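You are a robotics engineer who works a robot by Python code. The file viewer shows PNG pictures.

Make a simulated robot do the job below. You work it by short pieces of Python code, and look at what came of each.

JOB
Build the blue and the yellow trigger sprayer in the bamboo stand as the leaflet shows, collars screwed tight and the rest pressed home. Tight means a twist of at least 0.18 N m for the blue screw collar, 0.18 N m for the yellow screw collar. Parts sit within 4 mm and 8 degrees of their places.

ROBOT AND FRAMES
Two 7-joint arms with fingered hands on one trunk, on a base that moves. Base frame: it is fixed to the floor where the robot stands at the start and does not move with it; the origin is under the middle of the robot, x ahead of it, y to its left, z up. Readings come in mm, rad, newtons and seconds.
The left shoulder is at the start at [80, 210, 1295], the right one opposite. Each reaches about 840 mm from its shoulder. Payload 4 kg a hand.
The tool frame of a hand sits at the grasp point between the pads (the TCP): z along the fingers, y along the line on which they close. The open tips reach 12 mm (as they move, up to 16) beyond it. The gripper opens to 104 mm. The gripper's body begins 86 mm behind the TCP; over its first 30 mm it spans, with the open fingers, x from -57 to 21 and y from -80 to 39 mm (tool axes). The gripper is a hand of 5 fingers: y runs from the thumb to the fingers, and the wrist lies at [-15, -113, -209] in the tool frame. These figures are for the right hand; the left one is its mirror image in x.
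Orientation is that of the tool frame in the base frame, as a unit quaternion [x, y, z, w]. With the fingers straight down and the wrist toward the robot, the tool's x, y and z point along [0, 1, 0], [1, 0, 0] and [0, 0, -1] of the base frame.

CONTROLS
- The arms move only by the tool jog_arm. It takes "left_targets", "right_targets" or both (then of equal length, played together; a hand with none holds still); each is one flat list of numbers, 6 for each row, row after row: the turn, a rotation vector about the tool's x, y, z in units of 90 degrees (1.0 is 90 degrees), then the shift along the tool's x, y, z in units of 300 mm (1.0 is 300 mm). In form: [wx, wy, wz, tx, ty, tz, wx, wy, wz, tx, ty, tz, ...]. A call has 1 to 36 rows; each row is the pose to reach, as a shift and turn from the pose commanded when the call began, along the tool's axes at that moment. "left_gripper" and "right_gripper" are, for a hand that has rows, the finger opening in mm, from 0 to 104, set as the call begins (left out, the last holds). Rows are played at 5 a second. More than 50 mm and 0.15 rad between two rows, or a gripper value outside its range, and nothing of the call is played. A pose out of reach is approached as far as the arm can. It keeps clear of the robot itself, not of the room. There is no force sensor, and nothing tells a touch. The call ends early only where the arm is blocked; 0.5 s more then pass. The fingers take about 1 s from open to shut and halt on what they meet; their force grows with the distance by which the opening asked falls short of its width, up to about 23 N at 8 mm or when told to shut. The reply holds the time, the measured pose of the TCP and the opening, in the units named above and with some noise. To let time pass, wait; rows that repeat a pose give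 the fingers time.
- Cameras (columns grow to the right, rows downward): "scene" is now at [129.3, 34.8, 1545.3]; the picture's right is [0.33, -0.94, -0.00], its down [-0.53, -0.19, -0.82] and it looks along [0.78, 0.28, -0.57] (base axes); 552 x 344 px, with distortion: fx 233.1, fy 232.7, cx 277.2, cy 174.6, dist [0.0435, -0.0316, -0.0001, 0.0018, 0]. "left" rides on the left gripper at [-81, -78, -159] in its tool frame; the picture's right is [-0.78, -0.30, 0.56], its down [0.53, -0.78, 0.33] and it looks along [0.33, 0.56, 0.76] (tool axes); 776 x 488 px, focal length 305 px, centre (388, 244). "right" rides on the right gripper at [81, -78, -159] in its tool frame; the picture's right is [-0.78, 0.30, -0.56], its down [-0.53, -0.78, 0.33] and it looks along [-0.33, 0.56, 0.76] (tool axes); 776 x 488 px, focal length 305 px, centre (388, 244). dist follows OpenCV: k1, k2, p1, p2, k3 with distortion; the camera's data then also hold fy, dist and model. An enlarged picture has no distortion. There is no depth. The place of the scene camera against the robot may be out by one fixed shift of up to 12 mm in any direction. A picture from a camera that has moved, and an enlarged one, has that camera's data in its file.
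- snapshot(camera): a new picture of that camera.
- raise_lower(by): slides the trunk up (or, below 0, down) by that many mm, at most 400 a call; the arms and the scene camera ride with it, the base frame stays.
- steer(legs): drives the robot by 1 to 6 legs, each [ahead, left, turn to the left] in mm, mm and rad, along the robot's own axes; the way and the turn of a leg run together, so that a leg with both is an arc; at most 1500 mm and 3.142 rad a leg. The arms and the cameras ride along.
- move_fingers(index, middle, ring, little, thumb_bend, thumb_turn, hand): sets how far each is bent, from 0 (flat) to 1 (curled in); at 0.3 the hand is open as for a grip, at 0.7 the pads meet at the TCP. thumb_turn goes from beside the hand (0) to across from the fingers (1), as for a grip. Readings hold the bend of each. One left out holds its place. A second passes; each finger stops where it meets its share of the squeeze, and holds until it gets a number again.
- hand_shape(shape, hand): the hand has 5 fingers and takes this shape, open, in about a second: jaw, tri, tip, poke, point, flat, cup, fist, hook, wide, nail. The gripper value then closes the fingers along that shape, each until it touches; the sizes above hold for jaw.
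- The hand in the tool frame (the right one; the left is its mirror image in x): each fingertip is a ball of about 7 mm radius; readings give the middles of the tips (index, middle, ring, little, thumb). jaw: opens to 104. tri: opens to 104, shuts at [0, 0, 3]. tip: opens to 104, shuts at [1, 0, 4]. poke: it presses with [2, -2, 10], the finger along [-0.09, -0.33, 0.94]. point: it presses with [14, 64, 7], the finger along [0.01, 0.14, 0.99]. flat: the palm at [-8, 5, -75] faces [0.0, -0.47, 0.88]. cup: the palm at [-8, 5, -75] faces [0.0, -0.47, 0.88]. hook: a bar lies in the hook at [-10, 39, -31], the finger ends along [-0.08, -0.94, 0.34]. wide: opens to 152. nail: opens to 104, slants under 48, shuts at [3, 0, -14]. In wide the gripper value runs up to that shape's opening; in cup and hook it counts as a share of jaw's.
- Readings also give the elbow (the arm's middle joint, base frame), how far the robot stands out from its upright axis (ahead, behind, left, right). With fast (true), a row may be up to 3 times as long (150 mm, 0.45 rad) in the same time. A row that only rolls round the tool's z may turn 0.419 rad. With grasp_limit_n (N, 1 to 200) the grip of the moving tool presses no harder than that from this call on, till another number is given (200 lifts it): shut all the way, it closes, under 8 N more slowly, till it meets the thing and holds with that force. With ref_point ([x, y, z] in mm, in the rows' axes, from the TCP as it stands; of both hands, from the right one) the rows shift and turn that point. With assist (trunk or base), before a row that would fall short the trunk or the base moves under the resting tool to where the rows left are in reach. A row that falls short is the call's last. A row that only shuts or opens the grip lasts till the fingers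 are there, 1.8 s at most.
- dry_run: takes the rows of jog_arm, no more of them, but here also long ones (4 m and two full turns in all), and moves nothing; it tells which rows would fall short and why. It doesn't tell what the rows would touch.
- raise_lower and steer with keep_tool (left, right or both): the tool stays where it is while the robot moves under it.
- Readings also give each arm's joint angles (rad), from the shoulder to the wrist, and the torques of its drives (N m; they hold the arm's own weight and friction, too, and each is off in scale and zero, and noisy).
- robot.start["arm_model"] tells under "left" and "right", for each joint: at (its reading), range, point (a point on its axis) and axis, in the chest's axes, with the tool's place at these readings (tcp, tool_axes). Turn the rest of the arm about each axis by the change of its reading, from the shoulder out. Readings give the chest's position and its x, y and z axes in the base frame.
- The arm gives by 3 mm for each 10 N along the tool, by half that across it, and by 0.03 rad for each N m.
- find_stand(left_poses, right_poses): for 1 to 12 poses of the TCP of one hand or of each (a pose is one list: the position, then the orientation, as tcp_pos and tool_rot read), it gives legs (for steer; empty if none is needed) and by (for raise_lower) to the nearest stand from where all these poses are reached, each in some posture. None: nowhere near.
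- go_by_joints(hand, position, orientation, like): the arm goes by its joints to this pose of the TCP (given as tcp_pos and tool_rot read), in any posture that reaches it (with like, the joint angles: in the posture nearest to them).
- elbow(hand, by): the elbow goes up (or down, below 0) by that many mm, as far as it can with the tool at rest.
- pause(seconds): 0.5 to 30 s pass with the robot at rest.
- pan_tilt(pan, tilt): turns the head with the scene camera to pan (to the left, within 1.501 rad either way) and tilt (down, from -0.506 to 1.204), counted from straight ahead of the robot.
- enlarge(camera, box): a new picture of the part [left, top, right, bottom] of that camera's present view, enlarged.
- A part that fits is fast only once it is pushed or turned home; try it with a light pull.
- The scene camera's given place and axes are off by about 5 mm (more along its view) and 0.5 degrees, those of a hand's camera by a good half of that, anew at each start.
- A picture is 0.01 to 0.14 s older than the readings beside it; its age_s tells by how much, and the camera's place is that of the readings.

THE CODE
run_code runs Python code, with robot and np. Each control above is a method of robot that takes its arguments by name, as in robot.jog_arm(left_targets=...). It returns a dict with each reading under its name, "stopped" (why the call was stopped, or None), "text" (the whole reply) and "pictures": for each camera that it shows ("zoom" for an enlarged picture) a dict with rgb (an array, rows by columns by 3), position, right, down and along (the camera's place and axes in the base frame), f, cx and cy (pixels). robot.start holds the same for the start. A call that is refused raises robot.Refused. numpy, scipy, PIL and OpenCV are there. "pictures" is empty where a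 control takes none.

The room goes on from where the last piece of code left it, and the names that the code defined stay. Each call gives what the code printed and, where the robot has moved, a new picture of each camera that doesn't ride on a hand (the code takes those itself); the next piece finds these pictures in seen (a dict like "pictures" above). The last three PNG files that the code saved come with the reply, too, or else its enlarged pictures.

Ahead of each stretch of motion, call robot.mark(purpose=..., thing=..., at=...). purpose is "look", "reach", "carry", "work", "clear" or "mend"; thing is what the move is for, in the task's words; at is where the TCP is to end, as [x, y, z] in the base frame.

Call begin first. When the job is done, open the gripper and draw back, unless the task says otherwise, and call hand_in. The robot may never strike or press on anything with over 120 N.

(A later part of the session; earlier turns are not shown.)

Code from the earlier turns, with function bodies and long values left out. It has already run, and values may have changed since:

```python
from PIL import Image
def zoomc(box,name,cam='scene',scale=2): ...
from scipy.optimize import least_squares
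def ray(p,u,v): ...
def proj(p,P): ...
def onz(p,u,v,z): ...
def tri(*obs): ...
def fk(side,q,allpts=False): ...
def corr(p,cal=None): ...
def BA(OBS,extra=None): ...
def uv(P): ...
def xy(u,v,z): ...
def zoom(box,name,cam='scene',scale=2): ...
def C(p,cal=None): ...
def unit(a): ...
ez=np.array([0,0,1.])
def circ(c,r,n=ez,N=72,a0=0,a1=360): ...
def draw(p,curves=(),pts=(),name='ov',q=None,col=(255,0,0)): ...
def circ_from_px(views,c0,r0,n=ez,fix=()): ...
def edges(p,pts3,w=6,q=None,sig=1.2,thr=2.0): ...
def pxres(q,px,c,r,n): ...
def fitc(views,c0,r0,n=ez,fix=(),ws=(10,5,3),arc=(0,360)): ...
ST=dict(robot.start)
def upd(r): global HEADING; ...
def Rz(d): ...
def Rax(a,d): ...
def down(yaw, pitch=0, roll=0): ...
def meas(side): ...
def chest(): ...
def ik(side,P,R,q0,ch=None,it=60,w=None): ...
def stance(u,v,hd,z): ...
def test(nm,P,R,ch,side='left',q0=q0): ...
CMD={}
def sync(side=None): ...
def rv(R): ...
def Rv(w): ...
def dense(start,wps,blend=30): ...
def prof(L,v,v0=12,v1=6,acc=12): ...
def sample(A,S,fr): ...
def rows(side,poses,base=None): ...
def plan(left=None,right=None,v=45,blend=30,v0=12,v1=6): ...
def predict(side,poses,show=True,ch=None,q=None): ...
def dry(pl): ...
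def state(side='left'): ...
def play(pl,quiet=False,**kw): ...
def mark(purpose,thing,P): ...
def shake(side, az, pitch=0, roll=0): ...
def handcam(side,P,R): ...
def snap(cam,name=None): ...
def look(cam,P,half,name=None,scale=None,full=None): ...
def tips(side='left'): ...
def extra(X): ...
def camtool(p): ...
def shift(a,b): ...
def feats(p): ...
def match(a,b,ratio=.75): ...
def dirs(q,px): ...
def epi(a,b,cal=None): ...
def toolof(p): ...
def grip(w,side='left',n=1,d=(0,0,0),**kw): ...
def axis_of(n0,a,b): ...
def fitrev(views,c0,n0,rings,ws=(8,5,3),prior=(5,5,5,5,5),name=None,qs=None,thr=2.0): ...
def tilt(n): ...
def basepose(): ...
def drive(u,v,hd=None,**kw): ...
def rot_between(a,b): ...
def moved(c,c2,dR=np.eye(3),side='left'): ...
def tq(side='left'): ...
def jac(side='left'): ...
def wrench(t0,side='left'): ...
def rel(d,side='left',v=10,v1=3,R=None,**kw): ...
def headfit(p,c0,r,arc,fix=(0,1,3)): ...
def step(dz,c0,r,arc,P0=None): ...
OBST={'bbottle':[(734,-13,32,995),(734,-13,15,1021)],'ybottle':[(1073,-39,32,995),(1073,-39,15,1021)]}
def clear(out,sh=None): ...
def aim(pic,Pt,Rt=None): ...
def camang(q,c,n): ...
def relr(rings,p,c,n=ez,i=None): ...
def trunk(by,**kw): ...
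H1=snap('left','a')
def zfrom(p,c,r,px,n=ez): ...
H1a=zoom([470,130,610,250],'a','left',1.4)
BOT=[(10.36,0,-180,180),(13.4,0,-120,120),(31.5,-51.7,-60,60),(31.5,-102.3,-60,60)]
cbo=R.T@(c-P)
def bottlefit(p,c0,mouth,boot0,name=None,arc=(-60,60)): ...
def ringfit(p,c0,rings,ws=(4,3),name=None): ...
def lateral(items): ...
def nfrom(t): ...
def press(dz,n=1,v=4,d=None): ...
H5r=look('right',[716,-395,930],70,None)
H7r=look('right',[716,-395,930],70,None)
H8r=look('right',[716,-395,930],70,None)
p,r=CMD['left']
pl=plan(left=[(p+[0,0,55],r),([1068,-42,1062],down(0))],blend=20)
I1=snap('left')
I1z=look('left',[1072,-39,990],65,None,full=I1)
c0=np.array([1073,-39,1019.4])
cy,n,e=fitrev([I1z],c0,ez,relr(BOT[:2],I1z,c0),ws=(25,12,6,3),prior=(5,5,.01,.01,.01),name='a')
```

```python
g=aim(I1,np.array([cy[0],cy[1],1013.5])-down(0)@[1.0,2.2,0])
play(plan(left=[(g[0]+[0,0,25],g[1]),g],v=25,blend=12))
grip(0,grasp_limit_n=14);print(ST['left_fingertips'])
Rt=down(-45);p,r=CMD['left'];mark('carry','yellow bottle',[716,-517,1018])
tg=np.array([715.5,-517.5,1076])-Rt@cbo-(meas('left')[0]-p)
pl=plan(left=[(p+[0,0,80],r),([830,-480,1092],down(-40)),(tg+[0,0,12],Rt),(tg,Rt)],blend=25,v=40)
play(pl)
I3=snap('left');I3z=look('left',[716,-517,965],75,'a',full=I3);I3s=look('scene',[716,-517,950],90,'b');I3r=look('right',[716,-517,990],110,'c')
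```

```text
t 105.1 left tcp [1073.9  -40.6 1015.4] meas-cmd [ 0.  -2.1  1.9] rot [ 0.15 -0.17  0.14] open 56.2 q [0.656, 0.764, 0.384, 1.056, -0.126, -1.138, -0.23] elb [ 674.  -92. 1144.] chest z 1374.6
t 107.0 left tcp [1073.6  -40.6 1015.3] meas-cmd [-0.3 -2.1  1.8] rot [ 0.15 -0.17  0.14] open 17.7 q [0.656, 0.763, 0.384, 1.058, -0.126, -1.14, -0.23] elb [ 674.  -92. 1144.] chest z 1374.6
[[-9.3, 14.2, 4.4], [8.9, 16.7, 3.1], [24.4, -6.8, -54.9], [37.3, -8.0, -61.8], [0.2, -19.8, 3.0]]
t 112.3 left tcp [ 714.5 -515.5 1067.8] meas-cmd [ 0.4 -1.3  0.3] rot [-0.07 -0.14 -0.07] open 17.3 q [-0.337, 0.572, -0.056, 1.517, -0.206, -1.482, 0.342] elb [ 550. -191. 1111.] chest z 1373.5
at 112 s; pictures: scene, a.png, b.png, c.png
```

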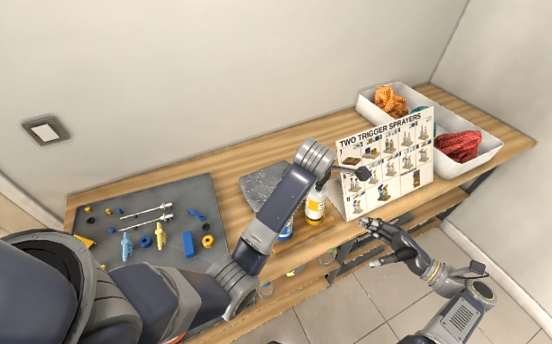

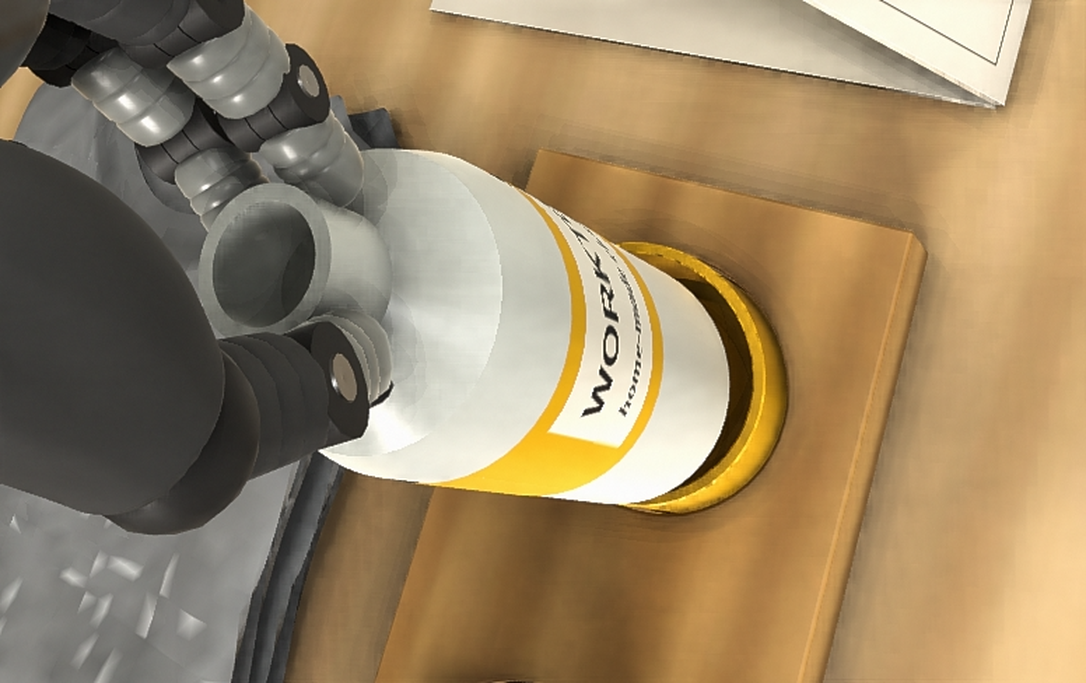

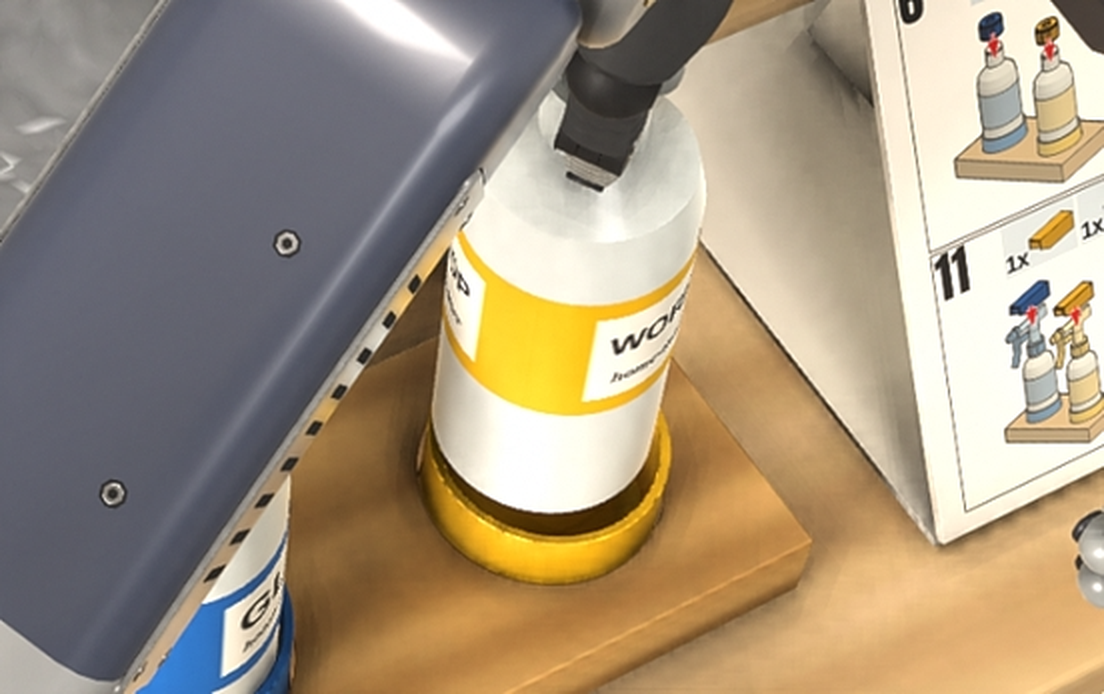

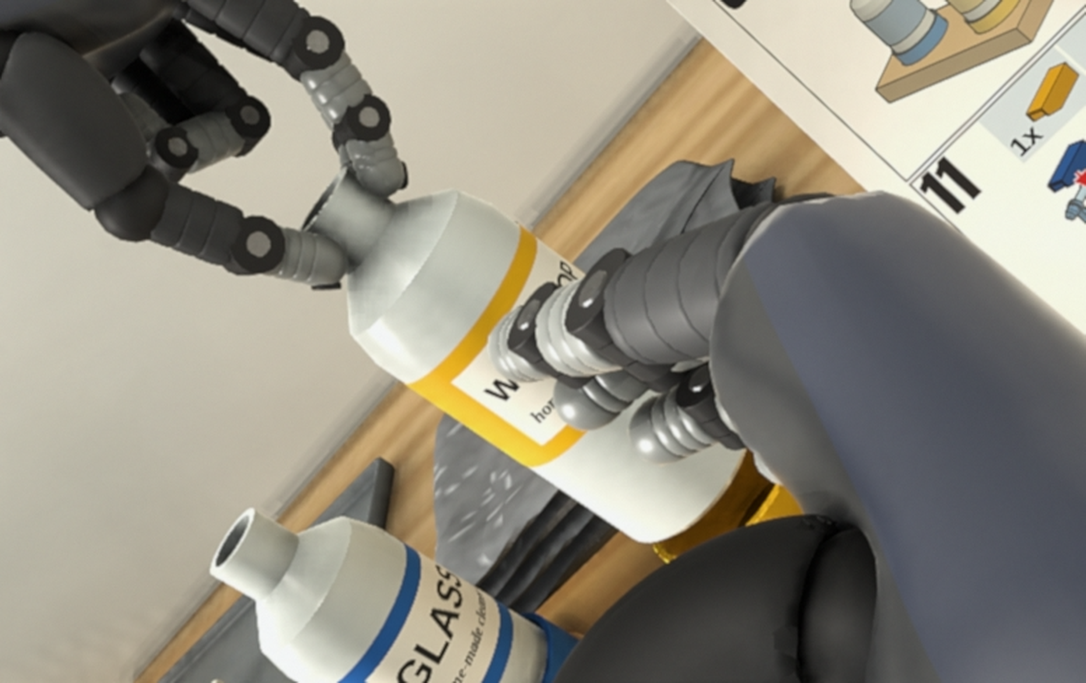

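```python
P,R=toolof(I3);c0=P+R@(cbo+[0,-1,1.5])
def bfit(p,c0,n0,mouth):
    rg=(BOT if mouth else [(31.5,-51.7,-75,75),(31.5,-102.3,-75,75)])
    c,n,e=fitrev([p],c0,n0,relr(rg,p,c0),ws=(20,10,5,3),prior=(5,5,.3,3,3))
    c,n,e=fitrev([p],c,n,relr(rg+[(31.3,-152,-70,70)],p,c),ws=(8,4,3),prior=(5,5,.3,3,3),name='a' if mouth else 'b')
    return c,n,e
c1,n1,e=bfit(I3z,c0,ez,True);print(c1,tilt(n1),e,c1-156*n1)
b1,e=circ_from_px([(I3z,[(752,375),(742,325),(715,290),(745,420),(720,462),(690,487)])],[715,-517,905],31.75,fix=(2,3));print(b1,e,b1[:3]-(c1-156*n1))
c2,n2,e=bfit(I3s,c1+[-3,-2,0],n1,False);print(c2,tilt(n2),e,c2-156*n2)
b2,e=circ_from_px([(I3s,[(545,535),(490,523),(450,490),(600,527),(640,500),(660,460)])],[713,-518,905],31.75,fix=(2,3));print(b2,e,b2[:3]-(c2-156*n2))
print(lateral([(I3z,b1[:3],b1[:3]-(c1-156*n1)),(I3s,b1[:3],b2[:3]-(c2-156*n2))]),lateral([(I3z,b1[:3],tilt(n1)),(I3s,b1[:3],tilt(n2))]))
```

```text
[ 718.98 -513.03 1071.69] [0.69 0.45] 0.31 [ 717.1  -514.25  915.7 ]
[ 716.68 -517.57  905.     31.75] 0.27237555130695734 [ -0.43  -3.31 -10.7 ]
[ 715.35 -513.   1071.61] [0.68 0.92] 0.28 [ 713.5  -515.5   915.64]
[ 713.31 -518.02  905.     31.75] 0.8330921491805231 [ -0.19  -2.53 -10.64]
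(array([ 0.71, -3.33]), array([0., 0.])) (array([1.21, 0.44]), array([-0., -0.]))
at 112 s; pictures: a0.png, b0.png
```

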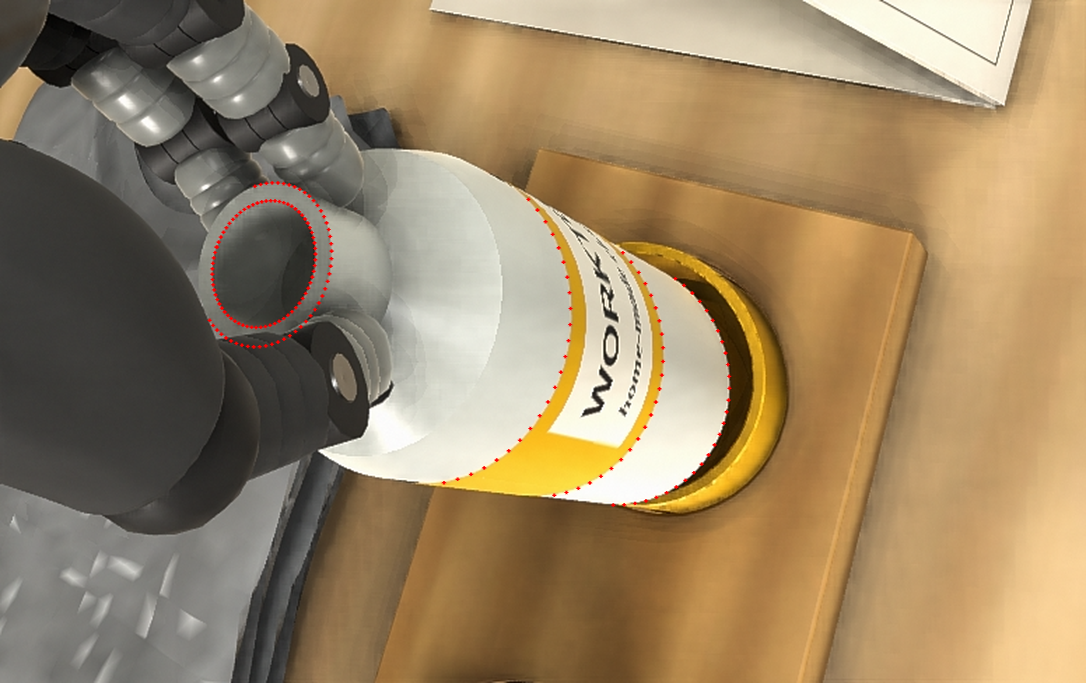

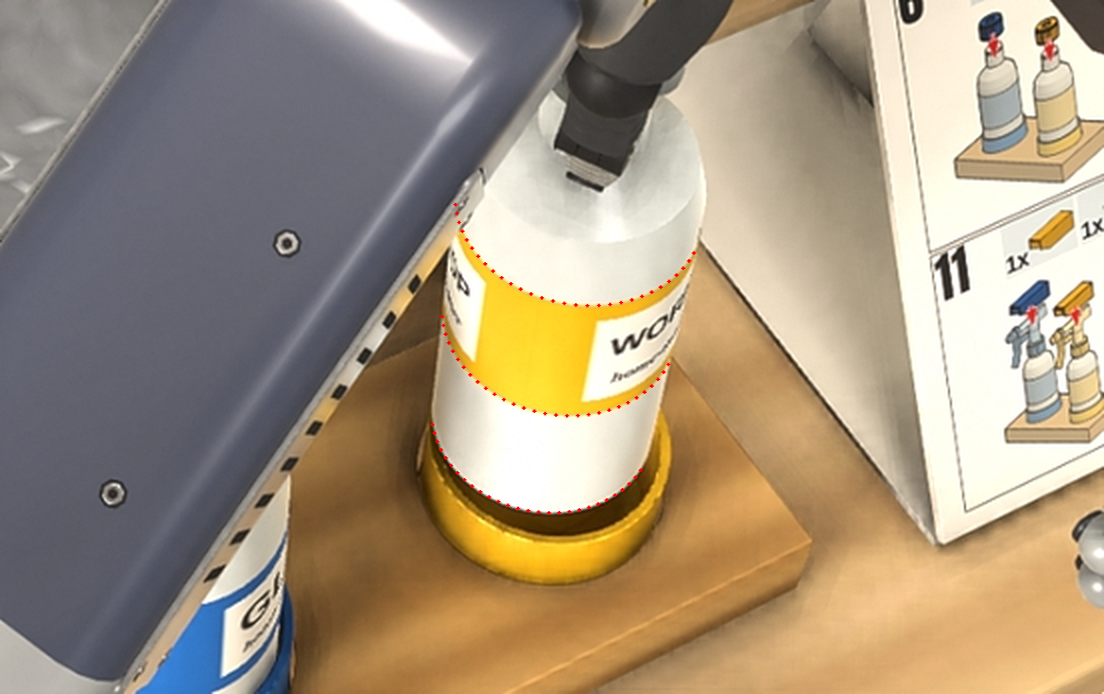

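```python
n=nfrom([.8,.45]);bot=c1-156*n
t1=moved(bot,bot+[0,-3.2,-6],rot_between(n,ez))
mark('work','yellow bottle',t1[0]-[0,0,42])
play(plan(left=[t1,(t1[0]-[0,0,37],t1[1])],v=9,blend=0,v0=6,v1=5));T0=tq()
press(-13,v=5)
press(7.5,v=6)
mark('clear','yellow bottle',CMD['left'][0]+[0,0,45])
grip(50)
J0=snap('left');J0z=look('left',[716,-517,1015],40,'a',full=J0)
```

```text
t 114.0 left tcp [ 713.5 -519.9 1024.6] meas-cmd [ 1.6 -1.3  0.1] rot [ 0.09 -0.11  0.09] open 17.3 q [-0.342, 0.513, -0.065, 1.443, -0.229, -1.354, 0.382] elb [ 542. -177. 1104.] chest z 1373.5
cmd [ 712.  -518.6 1011.5] meas-cmd [ 1.3 -2.4  7.5] F [ -0.1   1.  -10.8] open 17.0
cmd [ 712.  -518.6 1019. ] meas-cmd [ 1.9 -1.3  1.6] F [-0.8  1.5 -1.2] open 16.8
t 117.7 left tcp [ 712.7 -520.8 1019.4] meas-cmd [ 0.7 -2.2  0.4] rot [-0.02 -0.14  0.03] open 49.3 q [-0.346, 0.504, -0.066, 1.435, -0.23, -1.337, 0.389] elb [ 537. -175. 1103.] chest z 1374.6
at 118 s; pictures: scene, a.png
```

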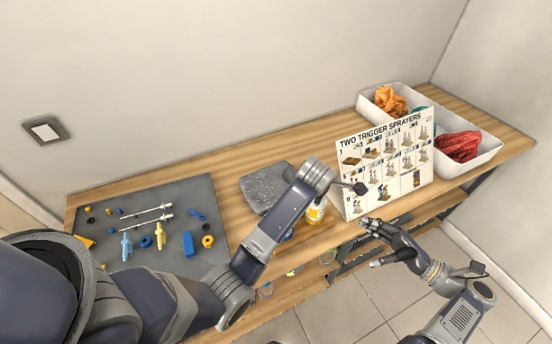

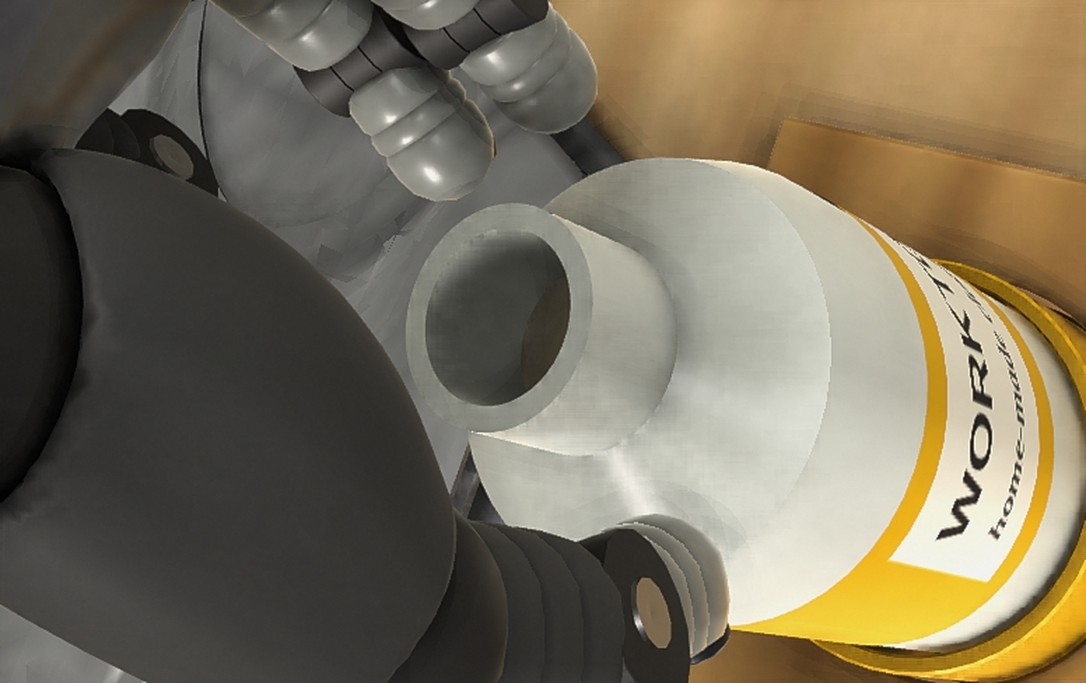

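```python
P,R=toolof(J0);c0=np.array([716,-517,1023.])
mY,n,e=fitrev([J0z],c0,ez,relr(BOT[:2],J0z,c0),ws=(25,12,6,3),prior=(5,5,3,.01,.01));print(mY,e,P)
go,e=circ_from_px([(H1a,[(607,232),(560,243),(520,295),(535,335),(585,350),(640,327),(665,280),(650,245)])],[853,-165,869.7],13,fix=(2,));print('flange',go,e)
gi,e=circ_from_px([(H1a,[(600,259),(570,268),(552,295),(565,317),(590,321),(620,308),(631,283),(622,264)])],[853,-165,869.7],7,fix=(2,));print('hole',gi,e)
co,e=circ_from_px([(H1a,[(745,405),(680,424),(624,500),(645,552),(720,578),(800,556),(849,490),(815,427)])],[795,-158,883.5],17,fix=(2,));print('collar',co,e)
ci,e=circ_from_px([(H1a,[(735,454),(703,465),(689,493),(702,517),(730,524),(762,512),(776,486),(763,462)])],[795,-158,883.5],7,fix=(2,));print('collar hole',ci,e)
ro,e=circ_from_px([(H1a,[(482,124),(445,135),(416,175),(430,202),(465,208),(500,193),(520,158),(508,132)])],[892,-162,873.5],10,fix=(2,));print('ring',ro,e)
ri,e=circ_from_px([(H1a,[(475,139),(448,147),(431,174),(440,191),(462,194),(486,184),(498,162),(491,145)])],[892,-162,873.5],6,fix=(2,));print('ring hole',ri,e)
p,r=CMD['left'];Rg=down(-52)
mark('reach','gasket',[854,-165,873])
pl=plan(left=[(p+[0,0,45],r),([800,-300,1060],down(-50)),([852,-166,960],Rg),([852,-166,912],Rg)],blend=25)
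predict('left',pl['left']);play(pl,left_gripper=42)
J1=snap('left');J1z=look('left',[853,-165,875],50,'a',full=J1);print(ST['left_fingertips'])
```

```text
[ 717.35 -518.39 1023.77] 0.26 [ 713.23 -518.47 1018.23]
flange [ 854.51 -165.31  869.7    13.51] 0.1238911939064286
hole [ 854.44 -165.43  869.7     7.26] 0.10780875798202155
collar [ 795.26 -158.27  883.5    17.22] 0.33018529926624135
collar hole [ 795.74 -158.51  883.5     6.88] 0.069013393635939
ring [ 894.87 -162.57  873.5    10.47] 0.06878423067114428
ring hole [ 895.23 -162.03  873.5     6.85] 0.07480373863379815
  0 err 0 [-0.34  0.52 -0.06  1.45 -0.22 -1.37  0.38] elb [ 542. -179. 1104.] wr [ 639. -429. 1240.]
  3 err 0 [-0.23  0.44 -0.01  1.69 -0.13 -1.5   0.18] elb [ 543. -155. 1095.] wr [ 668. -364. 1272.]
  6 err 0 [ 0.04  0.28  0.14  1.91  0.12 -1.56 -0.23] elb [ 529. -106. 1081.] wr [ 725. -234. 1270.]
  9 err 0 [ 0.29  0.16  0.32  1.82  0.36 -1.47 -0.67] elb [ 506.  -80. 1076.] wr [ 772. -122. 1210.]
  12 err 0 [ 0.4   0.13  0.4   1.59  0.47 -1.33 -0.96] elb [ 500.  -76. 1075.] wr [ 794.  -67. 1137.]
  13 err 0 [ 0.4   0.12  0.4   1.55  0.48 -1.28 -0.99] elb [ 497.  -75. 1075.] wr [ 794.  -67. 1121.]
t 121.0 left tcp [ 853.8 -167.7  911.3] meas-cmd [ 1.8 -1.7 -0.7] rot [0.11 0.03 0.22] open 40.6 q [0.403, 0.12, 0.391, 1.55, 0.476, -1.272, -0.972] elb [ 495.  -74. 1075.] chest z 1374.9
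[[-8.1, 27.8, 4.1], [9.2, 27.7, 3.6], [25.2, -6.3, -55.4], [36.4, -8.2, -61.4], [-0.4, -29.4, 3.3]]
at 121 s; pictures: scene, a.png
```

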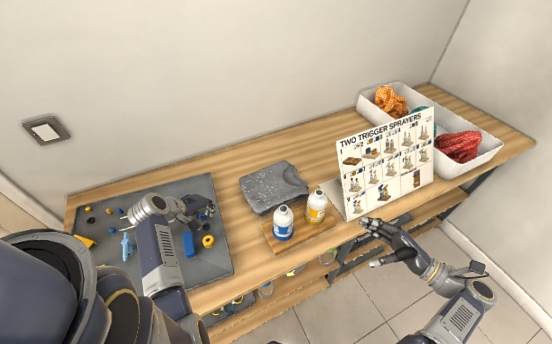

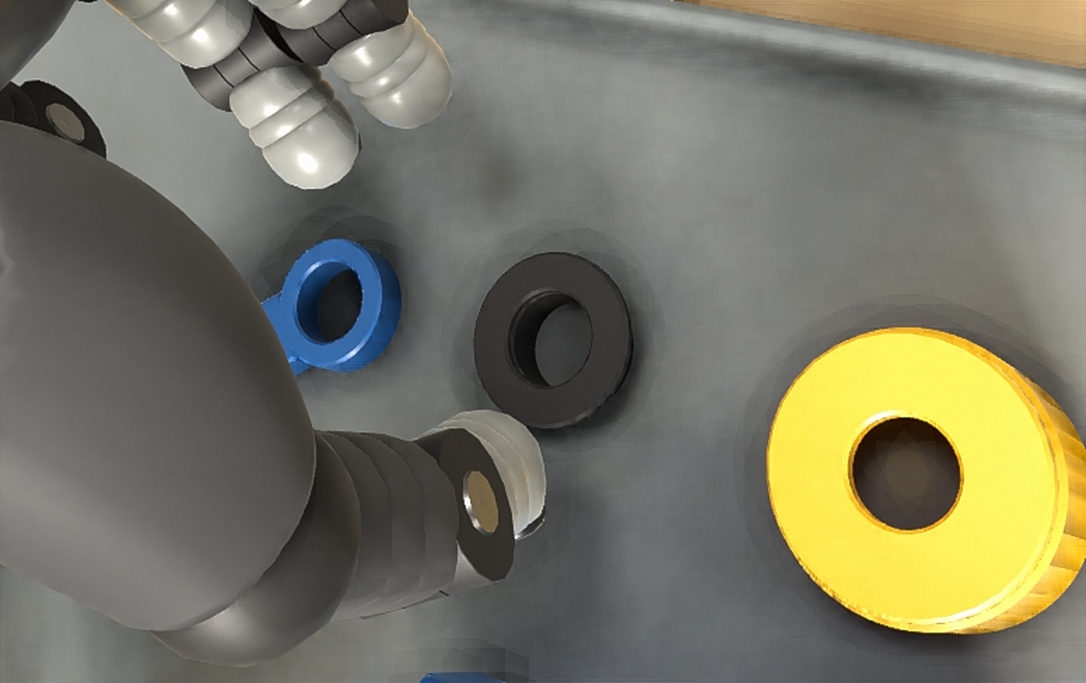

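```python
g1,e=circ_from_px([(J1z,[(555,252),(505,272),(474,340),(490,395),(545,426),(600,402),(629,335),(605,272)])],[854,-165,869.7],13.5,fix=(2,));print(g1,e)
g1,e,E=fitc([J1z],g1[:3],g1[3],fix=(2,),ws=(3,2),arc=(-90,120));print(g1,e)
g2,e,E=fitc([J1z],g1[:3],7.3,fix=(2,),ws=(4,2));print(g2,e)
print('hole bottom',zfrom(J1z,g2[:3],6.9,[(535,345),(545,315),(570,303),(541,375)]))
c1_,e=circ_from_px([(J1z,[(905,411),(865,428),(848,470),(865,514),(908,535),(950,515),(965,475),(948,430)])],[795,-158,883.5],7,fix=(2,));print('collar hole',c1_,e)
r1_,e=circ_from_px([(J1z,[(336,259),(308,275),(296,310),(305,338),(324,346),(350,333),(364,295),(356,268)])],[895,-162,873.5],7,fix=(2,));print('ring hole',r1_,e)
print(toolof(J1)[0],C(J1)['position'],C(H1)['position'])
print('gasket',tri((C(J1z),551,339),(C(H1a),591,290)),'collar',tri((C(J1z),906,473),(C(H1a),732,489)),'ring',tri((C(J1z),330,302),(C(H1a),465,166)))
```

```text
[ 855.35 -166.17  869.7    13.38] 0.07717610143735541
[ 855.41 -166.01  869.7    13.52] 0.15
[ 855.38 -166.07  869.7     7.33] 0.36
hole bottom (array([-7.91, 25.  ]), np.float64(1.2740150168770894))
collar hole [ 795.66 -159.07  883.5     7.08] 0.16236146595921944
ring hole [ 895.66 -163.53  873.5     7.24] 0.1599769514844797
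[ 854.59 -166.5   912.76] [ 742.3  -155.05 1071.46] [ 652.27 -100.93 1220.84]
gasket (array([ 857.26, -166.18,  865.2 ]), [0.1, 0.1]) collar (array([ 796.02, -158.85,  882.35]), [0.2, 0.2]) ring (array([ 900.86, -163.74,  866.16]), [0.4, 0.4])
at 121 s; pictures: none, as the robot has not moved
```

```python
g=aim(J1,np.array([855.4,-166.1,875.5])-Rg@[.8,1.8,0]);T0=tq()
play(plan(left=[(g[0]+[0,0,15],g[1]),g],v=15,blend=8,v1=4));print(wrench(T0)[0])
J2=snap('left');J2z=look('left',[855,-166,870],35,'a',full=J2);J2r=look('right',[855,-166,875],40,'b');print(toolof(J2)[0])
```

```text
t 122.1 left tcp [ 851.8 -167.5  877.3] meas-cmd [ 0.8 -2.9  2.6] rot [-0.08 -0.14  0.22] open 40.8 q [0.405, 0.103, 0.391, 1.449, 0.504, -1.169, -1.033] elb [ 490.  -69. 1075.] chest z 1374.4
[ 0.4 -0.3 -5.8]
[ 851.87 -165.46  877.26]
at 122 s; pictures: scene, a.png, b.png
```

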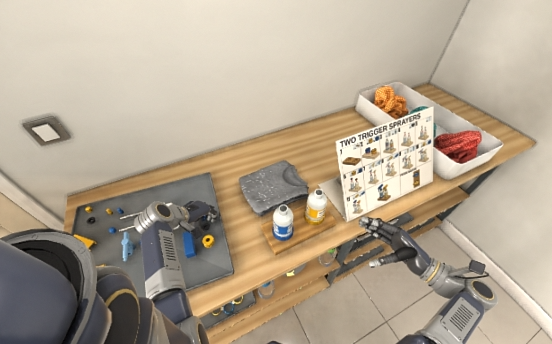

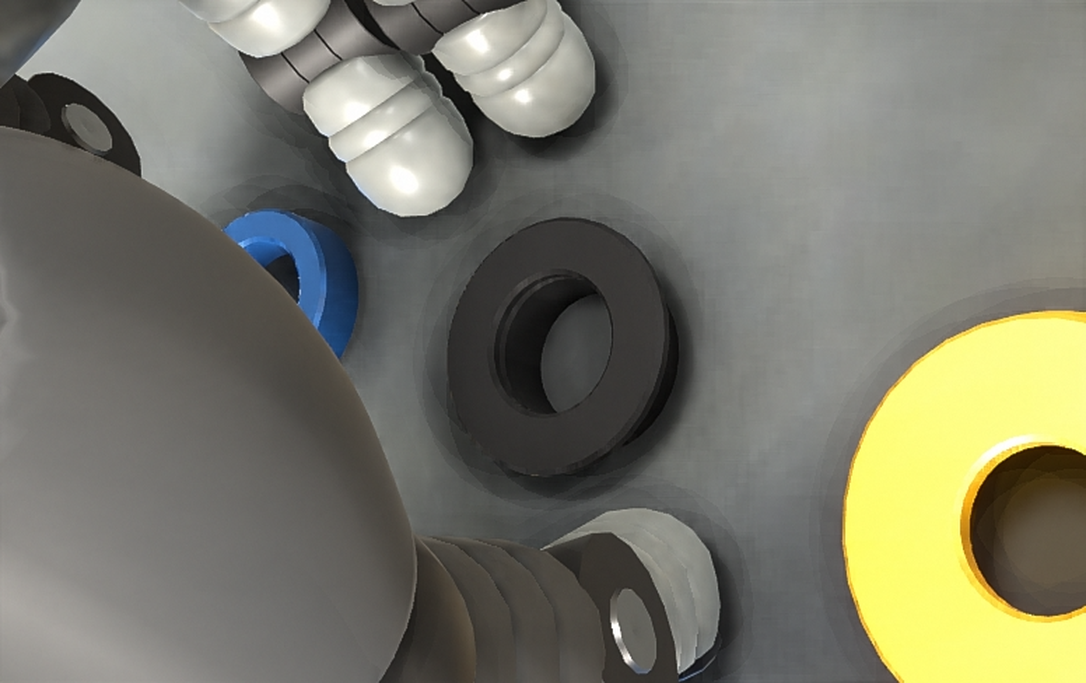

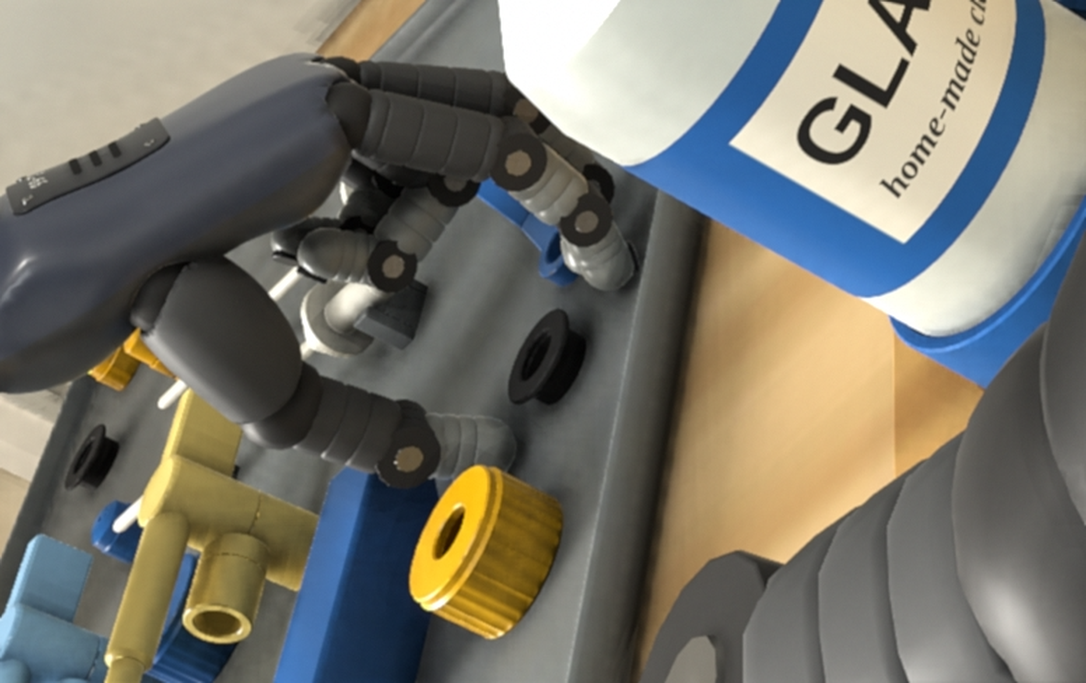

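```python
P,R=toolof(J2)
for zz in (870,872,874):
    g1,e=circ_from_px([(J2z,[(570,217),(500,245),(448,345),(470,435),(545,474),(620,440),(670,335),(640,252)])],[854,-165,zz],13.5,fix=(2,));print(g1,e,R.T@(g1[:3]-P))
tp=np.array(ST['left_fingertips']);print(tp)
q=C(J2z)
for i,px in ((0,(538,78)),(1,(410,152))):
    o,d=ray(q,*px);o=R.T@(o-P);d=R.T@d;print(o+d*(tp[i,2]-o[2])/d[2])
```

```text
[ 853.77 -166.08  870.     13.45] 0.17609006430579402 [1.09 1.66 7.27]
[ 852.38 -165.94  872.     13.29] 0.17396280742679354 [0.1  0.69 5.26]
[ 851.   -165.79  874.     13.13] 0.17183555054777178 [-0.9  -0.28  3.26]
[[ -8.1  27.8   4.1]
 [  9.2  27.7   3.6]
 [ 25.2  -6.3 -55.4]
 [ 36.4  -8.2 -61.4]
 [ -0.4 -29.4   3.3]]
[-9.28 28.02  4.1 ]
[ 8.28 28.91  3.6 ]
at 122 s; pictures: none, as the robot has not moved
```

```python
rel([.3,0,2.8],v=3,quiet=True)
grip(0,grasp_limit_n=8);print(ST['left_fingertips'])
mark('carry','gasket',[712,-394,1032])
J3=snap('left');J3z=look('left',[855,-166,870],35,'a',full=J3);J3r=look('right',[855,-166,875],40,'b')
```

```text
t 125.1 left tcp [ 852.1 -166.9  878.1] meas-cmd [ 0.8 -2.2  0.6] rot [-0.11 -0.03  0.22] open 16.1 q [0.405, 0.101, 0.391, 1.456, 0.504, -1.175, -1.031] elb [ 493.  -72. 1073.] chest z 1373.9
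[[-8.9, 16.4, 4.8], [9.3, 15.6, 3.6], [24.4, -5.3, -63.0], [36.5, -7.0, -69.2], [0.5, -16.7, 3.4]]
at 125 s; pictures: scene, a.png, b.png
```

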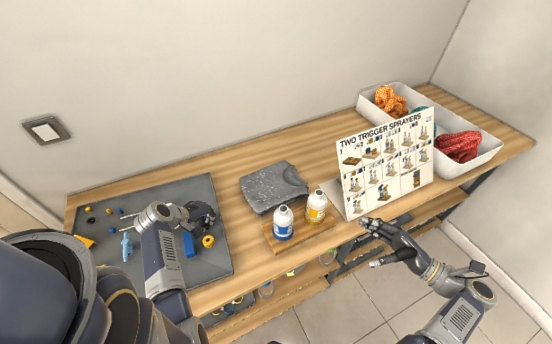

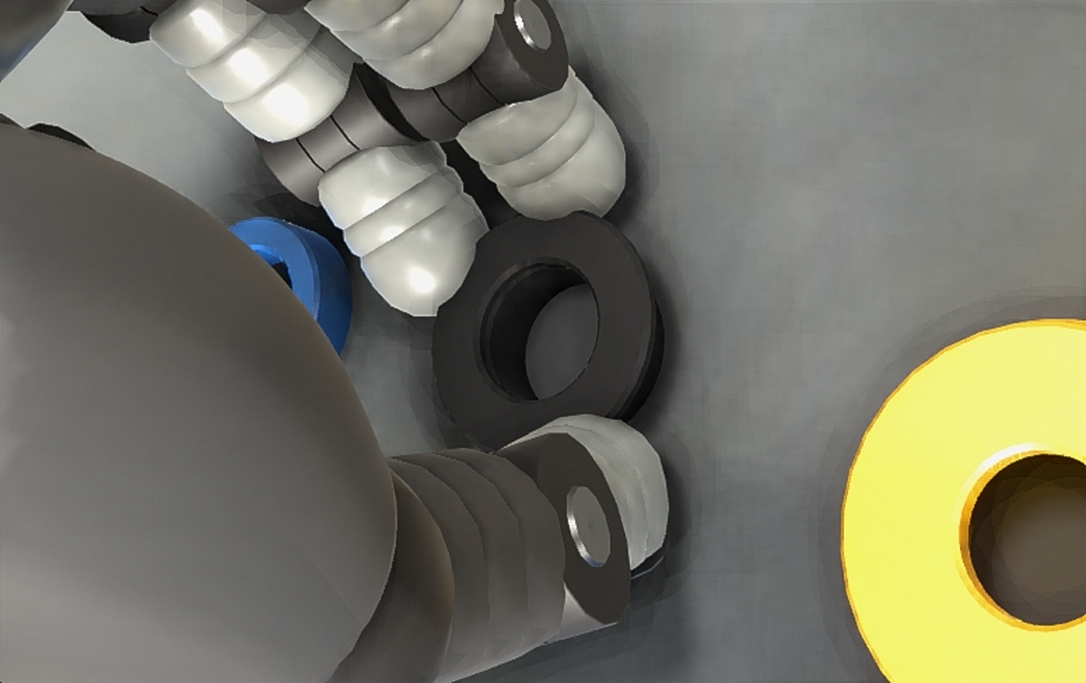

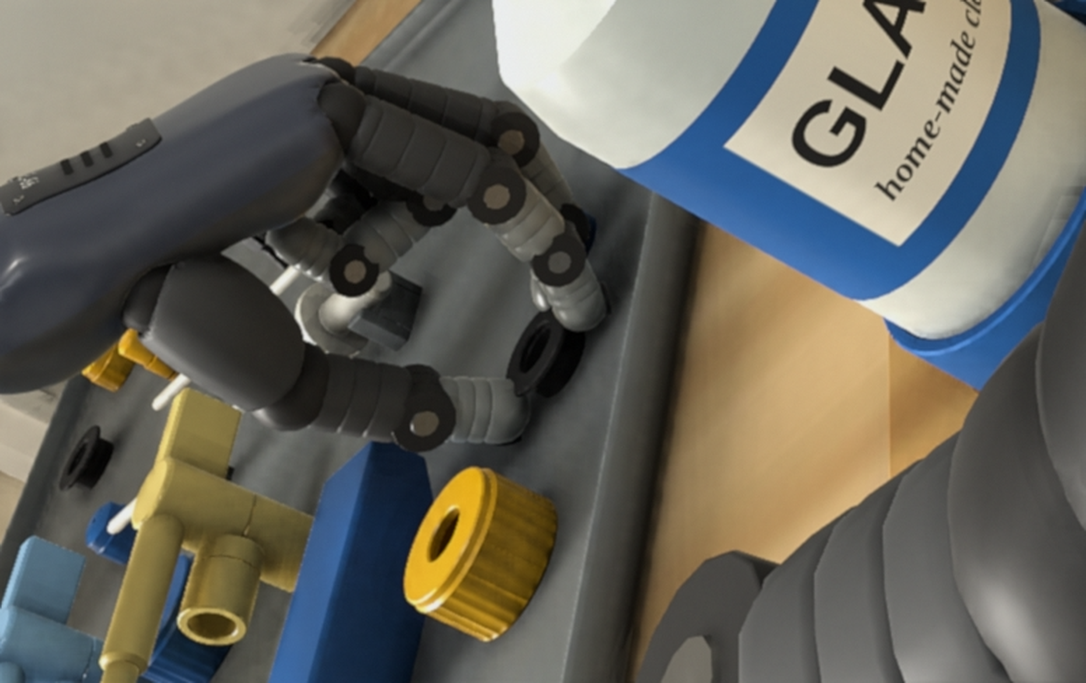

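```python
p,r=CMD['left'];err=toolof(J3)[0]-p;print(err)
tg=np.array([713,-394.5,1047])-Rg@[1.3,2,0]-err
pl=plan(left=[(p+[0,0,50],r),([790,-260,1065],Rg),(tg+[0,0,18],Rg),(tg,Rg)],blend=25,v=40,v0=8)
play(pl)
J4=snap('left');J4z=look('left',[713,-394,1032],30,'a',full=J4);J4r=look('right',[713,-394,1032],30,'b');J4s=look('scene',[713,-394,1030],30,'c')
```

```text
[0.3  0.62 0.94]
t 128.3 left tcp [ 708.3 -396.2 1044.4] meas-cmd [-2.1 -1.9 -1.7] rot [0.   0.   0.22] open 17.0 q [-0.145, 0.222, -0.04, 1.911, -0.033, -1.489, 0.058] elb [ 510.  -96. 1077.] chest z 1373.9
at 128 s; pictures: scene, a.png, b.png, c.png
```

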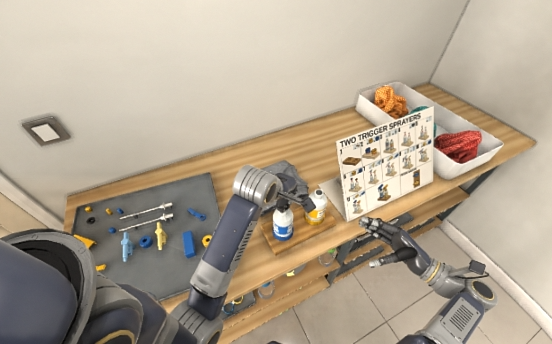

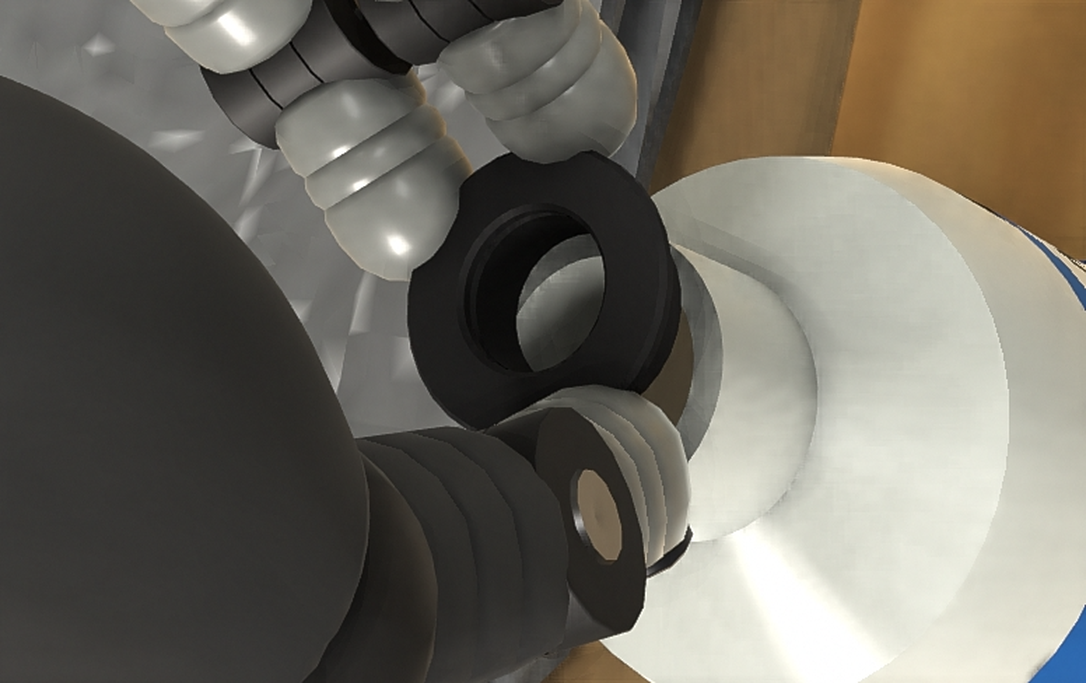

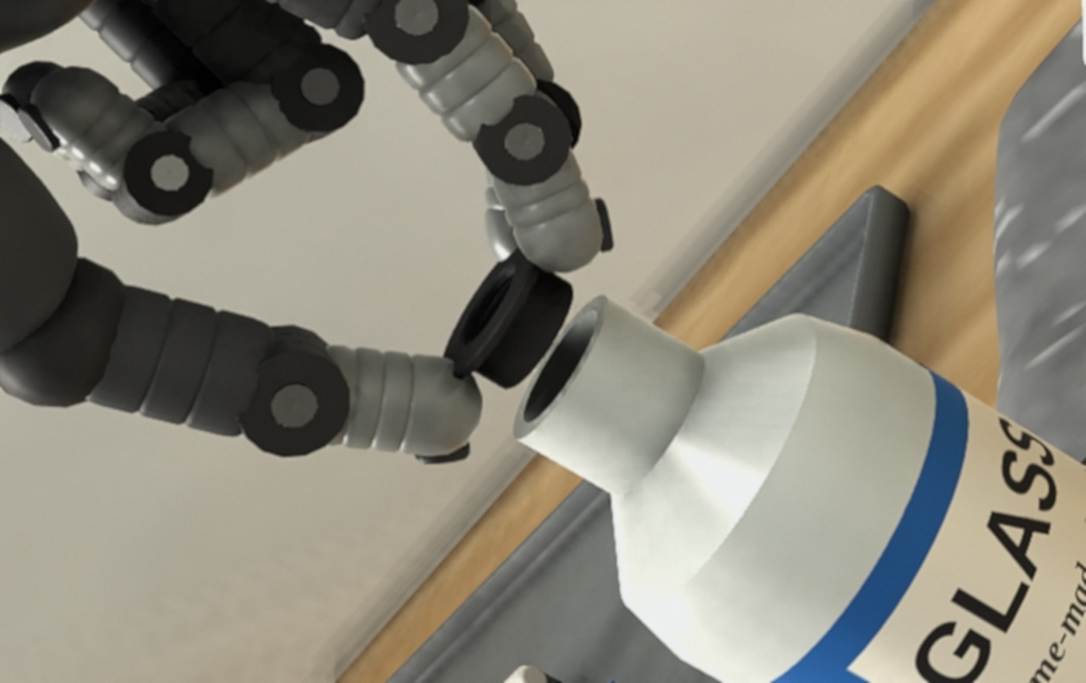

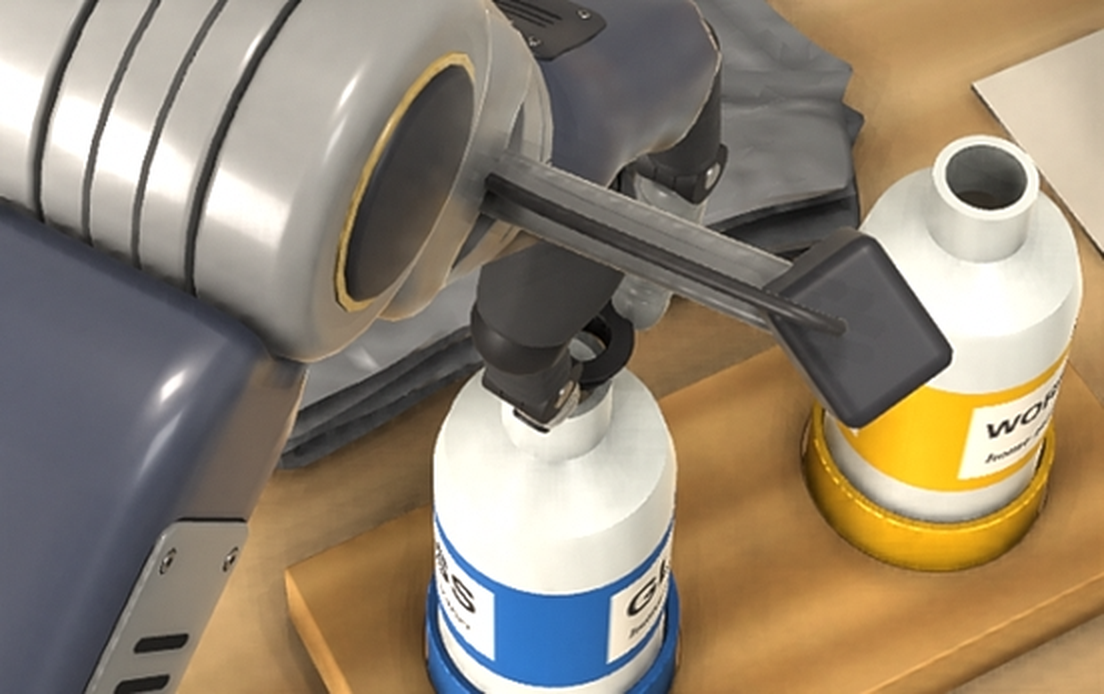

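```python
def shifted(p,d): q=C(p);q['position']=q['position']+np.array(d,float);return q
def anchor(p,c,obs,n=ez,along=1.0):
    """shift the camera (across its view, mostly) so that the rings (r,h,pixels) of the thing at c fall on the pixels"""
    c=np.array(c,float);q0=C(p);w=unit(c-q0['position'])
    def res(d):
        q=dict(q0);q['position']=q0['position']+d
        return np.concatenate([pxres(q,np.array(px,float),c+h*n,r,n) for r,h,px in obs]+[[d@w/along],d/30])
    s=least_squares(res,np.zeros(3)+1e-3,loss='soft_l1',diff_step=None,jac='3-point');print('anchor',p['cam'],s.x,'rms px %.2f'%np.sqrt(np.mean(s.fun[:-4]**2)))
    return shifted(p,s.x)
def solve(views,c0,n0=ez,tp=3):
    """views: (camera,[(r,h,pixels)])"""
    c0=np.array(c0,float)
    def res(x):
        n=axis_of(n0,x[3],x[4]);return np.concatenate([pxres(q,np.array(px,float),c0+x[:3]+h*n,r,n) for q,obs in views for r,h,px in obs]+[x[3:]/tp,x[:3]/30])
    s=least_squares(res,np.zeros(5)+1e-3,loss='soft_l1',jac='3-point');x=s.x
    print('solve rms px %.2f'%np.sqrt(np.mean(s.fun[:-5]**2)));return c0+x[:3],axis_of(n0,x[3],x[4])
mB=np.array([712.5,-394.5,1024])
qa=anchor(J4z,mB,[(13.4,0,[(722,355),(712,300),(690,262),(712,420),(695,455),(560,242),(590,234),(530,275)]),(10.36,0,[(693,365),(688,325),(685,405),(560,266),(590,256),(525,303)])])
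qb=anchor(J4r,mB,[(13.4,0,[(601,295),(517,437),(560,337),(530,385),(545,432),(580,385)]),(10.36,0,[(590,313),(528,421),(555,357),(575,375)])])
c,n=solve([(qa,[(7.0,-.3,[(606,280),(598,245),(595,322),(570,355),(540,372)]),(13.5,-.3,[(408,315),(412,360),(440,405),(412,275),(490,162),(620,165),(655,205)]),(7,-8,[(517,322),(530,272),(560,242),(525,360)])]),
           (qb,[(13.5,-.3,[(518,251),(447,357),(480,287)]),(9.7,-8,[(572,292),(550,345),(510,387)])])],[713,-394,1039.5])
print(c,tilt(n),'need',mB-(c-8.5*n))
G_=[(13.5,-.3),(7,-.3),(9.7,-8)]
a_=draw(J4z,[circ(c+h*n,r,n) for r,h in G_]+[circ(mB,13.4),circ(mB,10.36)],q=qa,name=None);b_=draw(J4r,[circ(c+h*n,r,n) for r,h in G_]+[circ(mB,13.4),circ(mB,10.36)],q=qb,name=None)
Image.fromarray(np.hstack([a_[100:550,350:800],b_[100:550,350:800]])).save('a.png')
```

```text
anchor left [-0.06 -1.41  0.22] rms px 3.89
anchor right [ 1.01 -2.1  -3.01] rms px 2.69
solve rms px 2.14
[ 710.38 -399.09 1039.62] [-0.76 -1.88] need [ 2.    4.32 -7.13]
at 128 s; pictures: a.png
```

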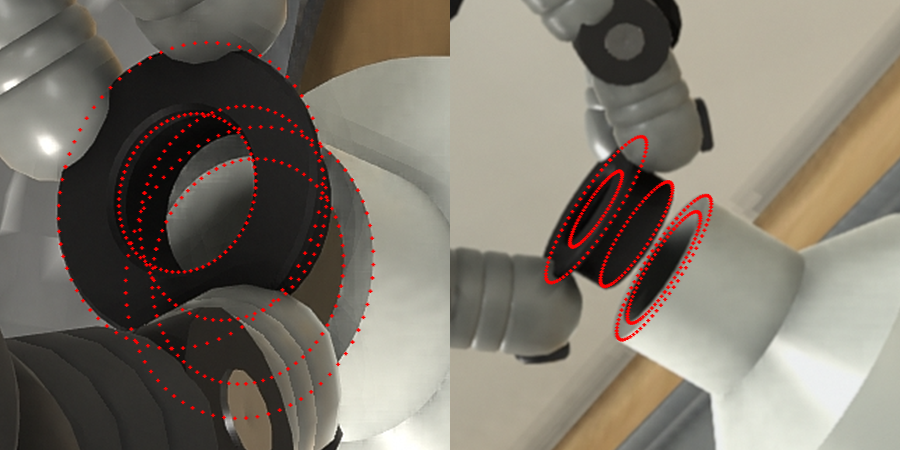

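```python
rel([2.0,4.2,-5],v=5)
J5=snap('left');J5z=look('left',[713,-394,1028],24,None,full=J5);J5r=look('right',[713,-394,1028],24,None)
def pair(a,b,name='a',box=(60,620,270,820)):
    y0,y1,x0,x1=box;Image.fromarray(np.hstack([a['rgb'][y0:y1,x0:x1],b['rgb'][y0:y1,x0:x1]])).save(name+'.png')
pair(J5z,J5r)
```

```text
t 128.9 left tcp [ 712.  -393.9 1040. ] meas-cmd [-0.4 -3.8 -1.1] rot [0.   0.   0.22] open 17.0 q [-0.136, 0.209, -0.033, 1.911, -0.024, -1.473, 0.044] elb [ 508.  -91. 1077.] chest z 1373.9
at 129 s; pictures: scene, a.png
```

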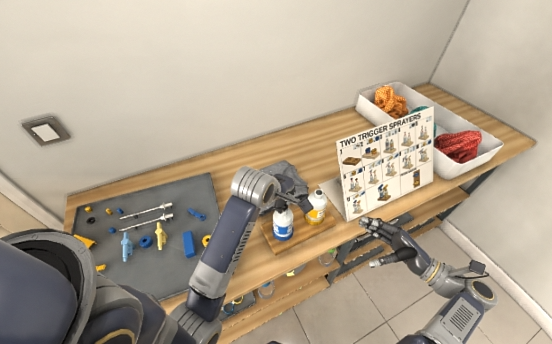

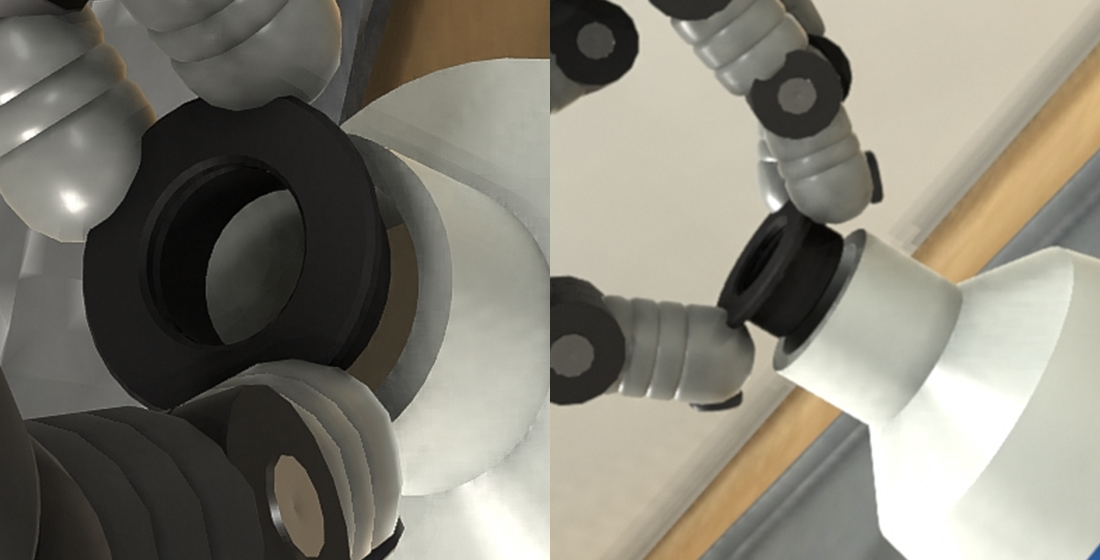

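```python
mark('work','gasket',CMD['left'][0]-[0,0,8]);T0=tq()
p,r=CMD['left'];play(plan(left=[(p+[-.9,.8,-.5],r),(p+[-.9,.8,-7],r)],v=2.5,blend=0,v0=2,v1=2));print(wrench(T0)[0])
J6=snap('left');J6z=look('left',[713,-394,1028],24,None,full=J6);J6r=look('right',[713,-394,1028],24,None);pair(J6z,J6r)
```

```text
t 129.9 left tcp [ 711.3 -390.9 1033.6] meas-cmd [-0.2 -1.5 -0.5] rot [0.   0.   0.22] open 16.2 q [-0.134, 0.192, -0.033, 1.902, -0.024, -1.449, 0.042] elb [ 507.  -90. 1078.] chest z 1374.6
[-0.   0.4  0.3]
at 130 s; pictures: scene, a.png
```

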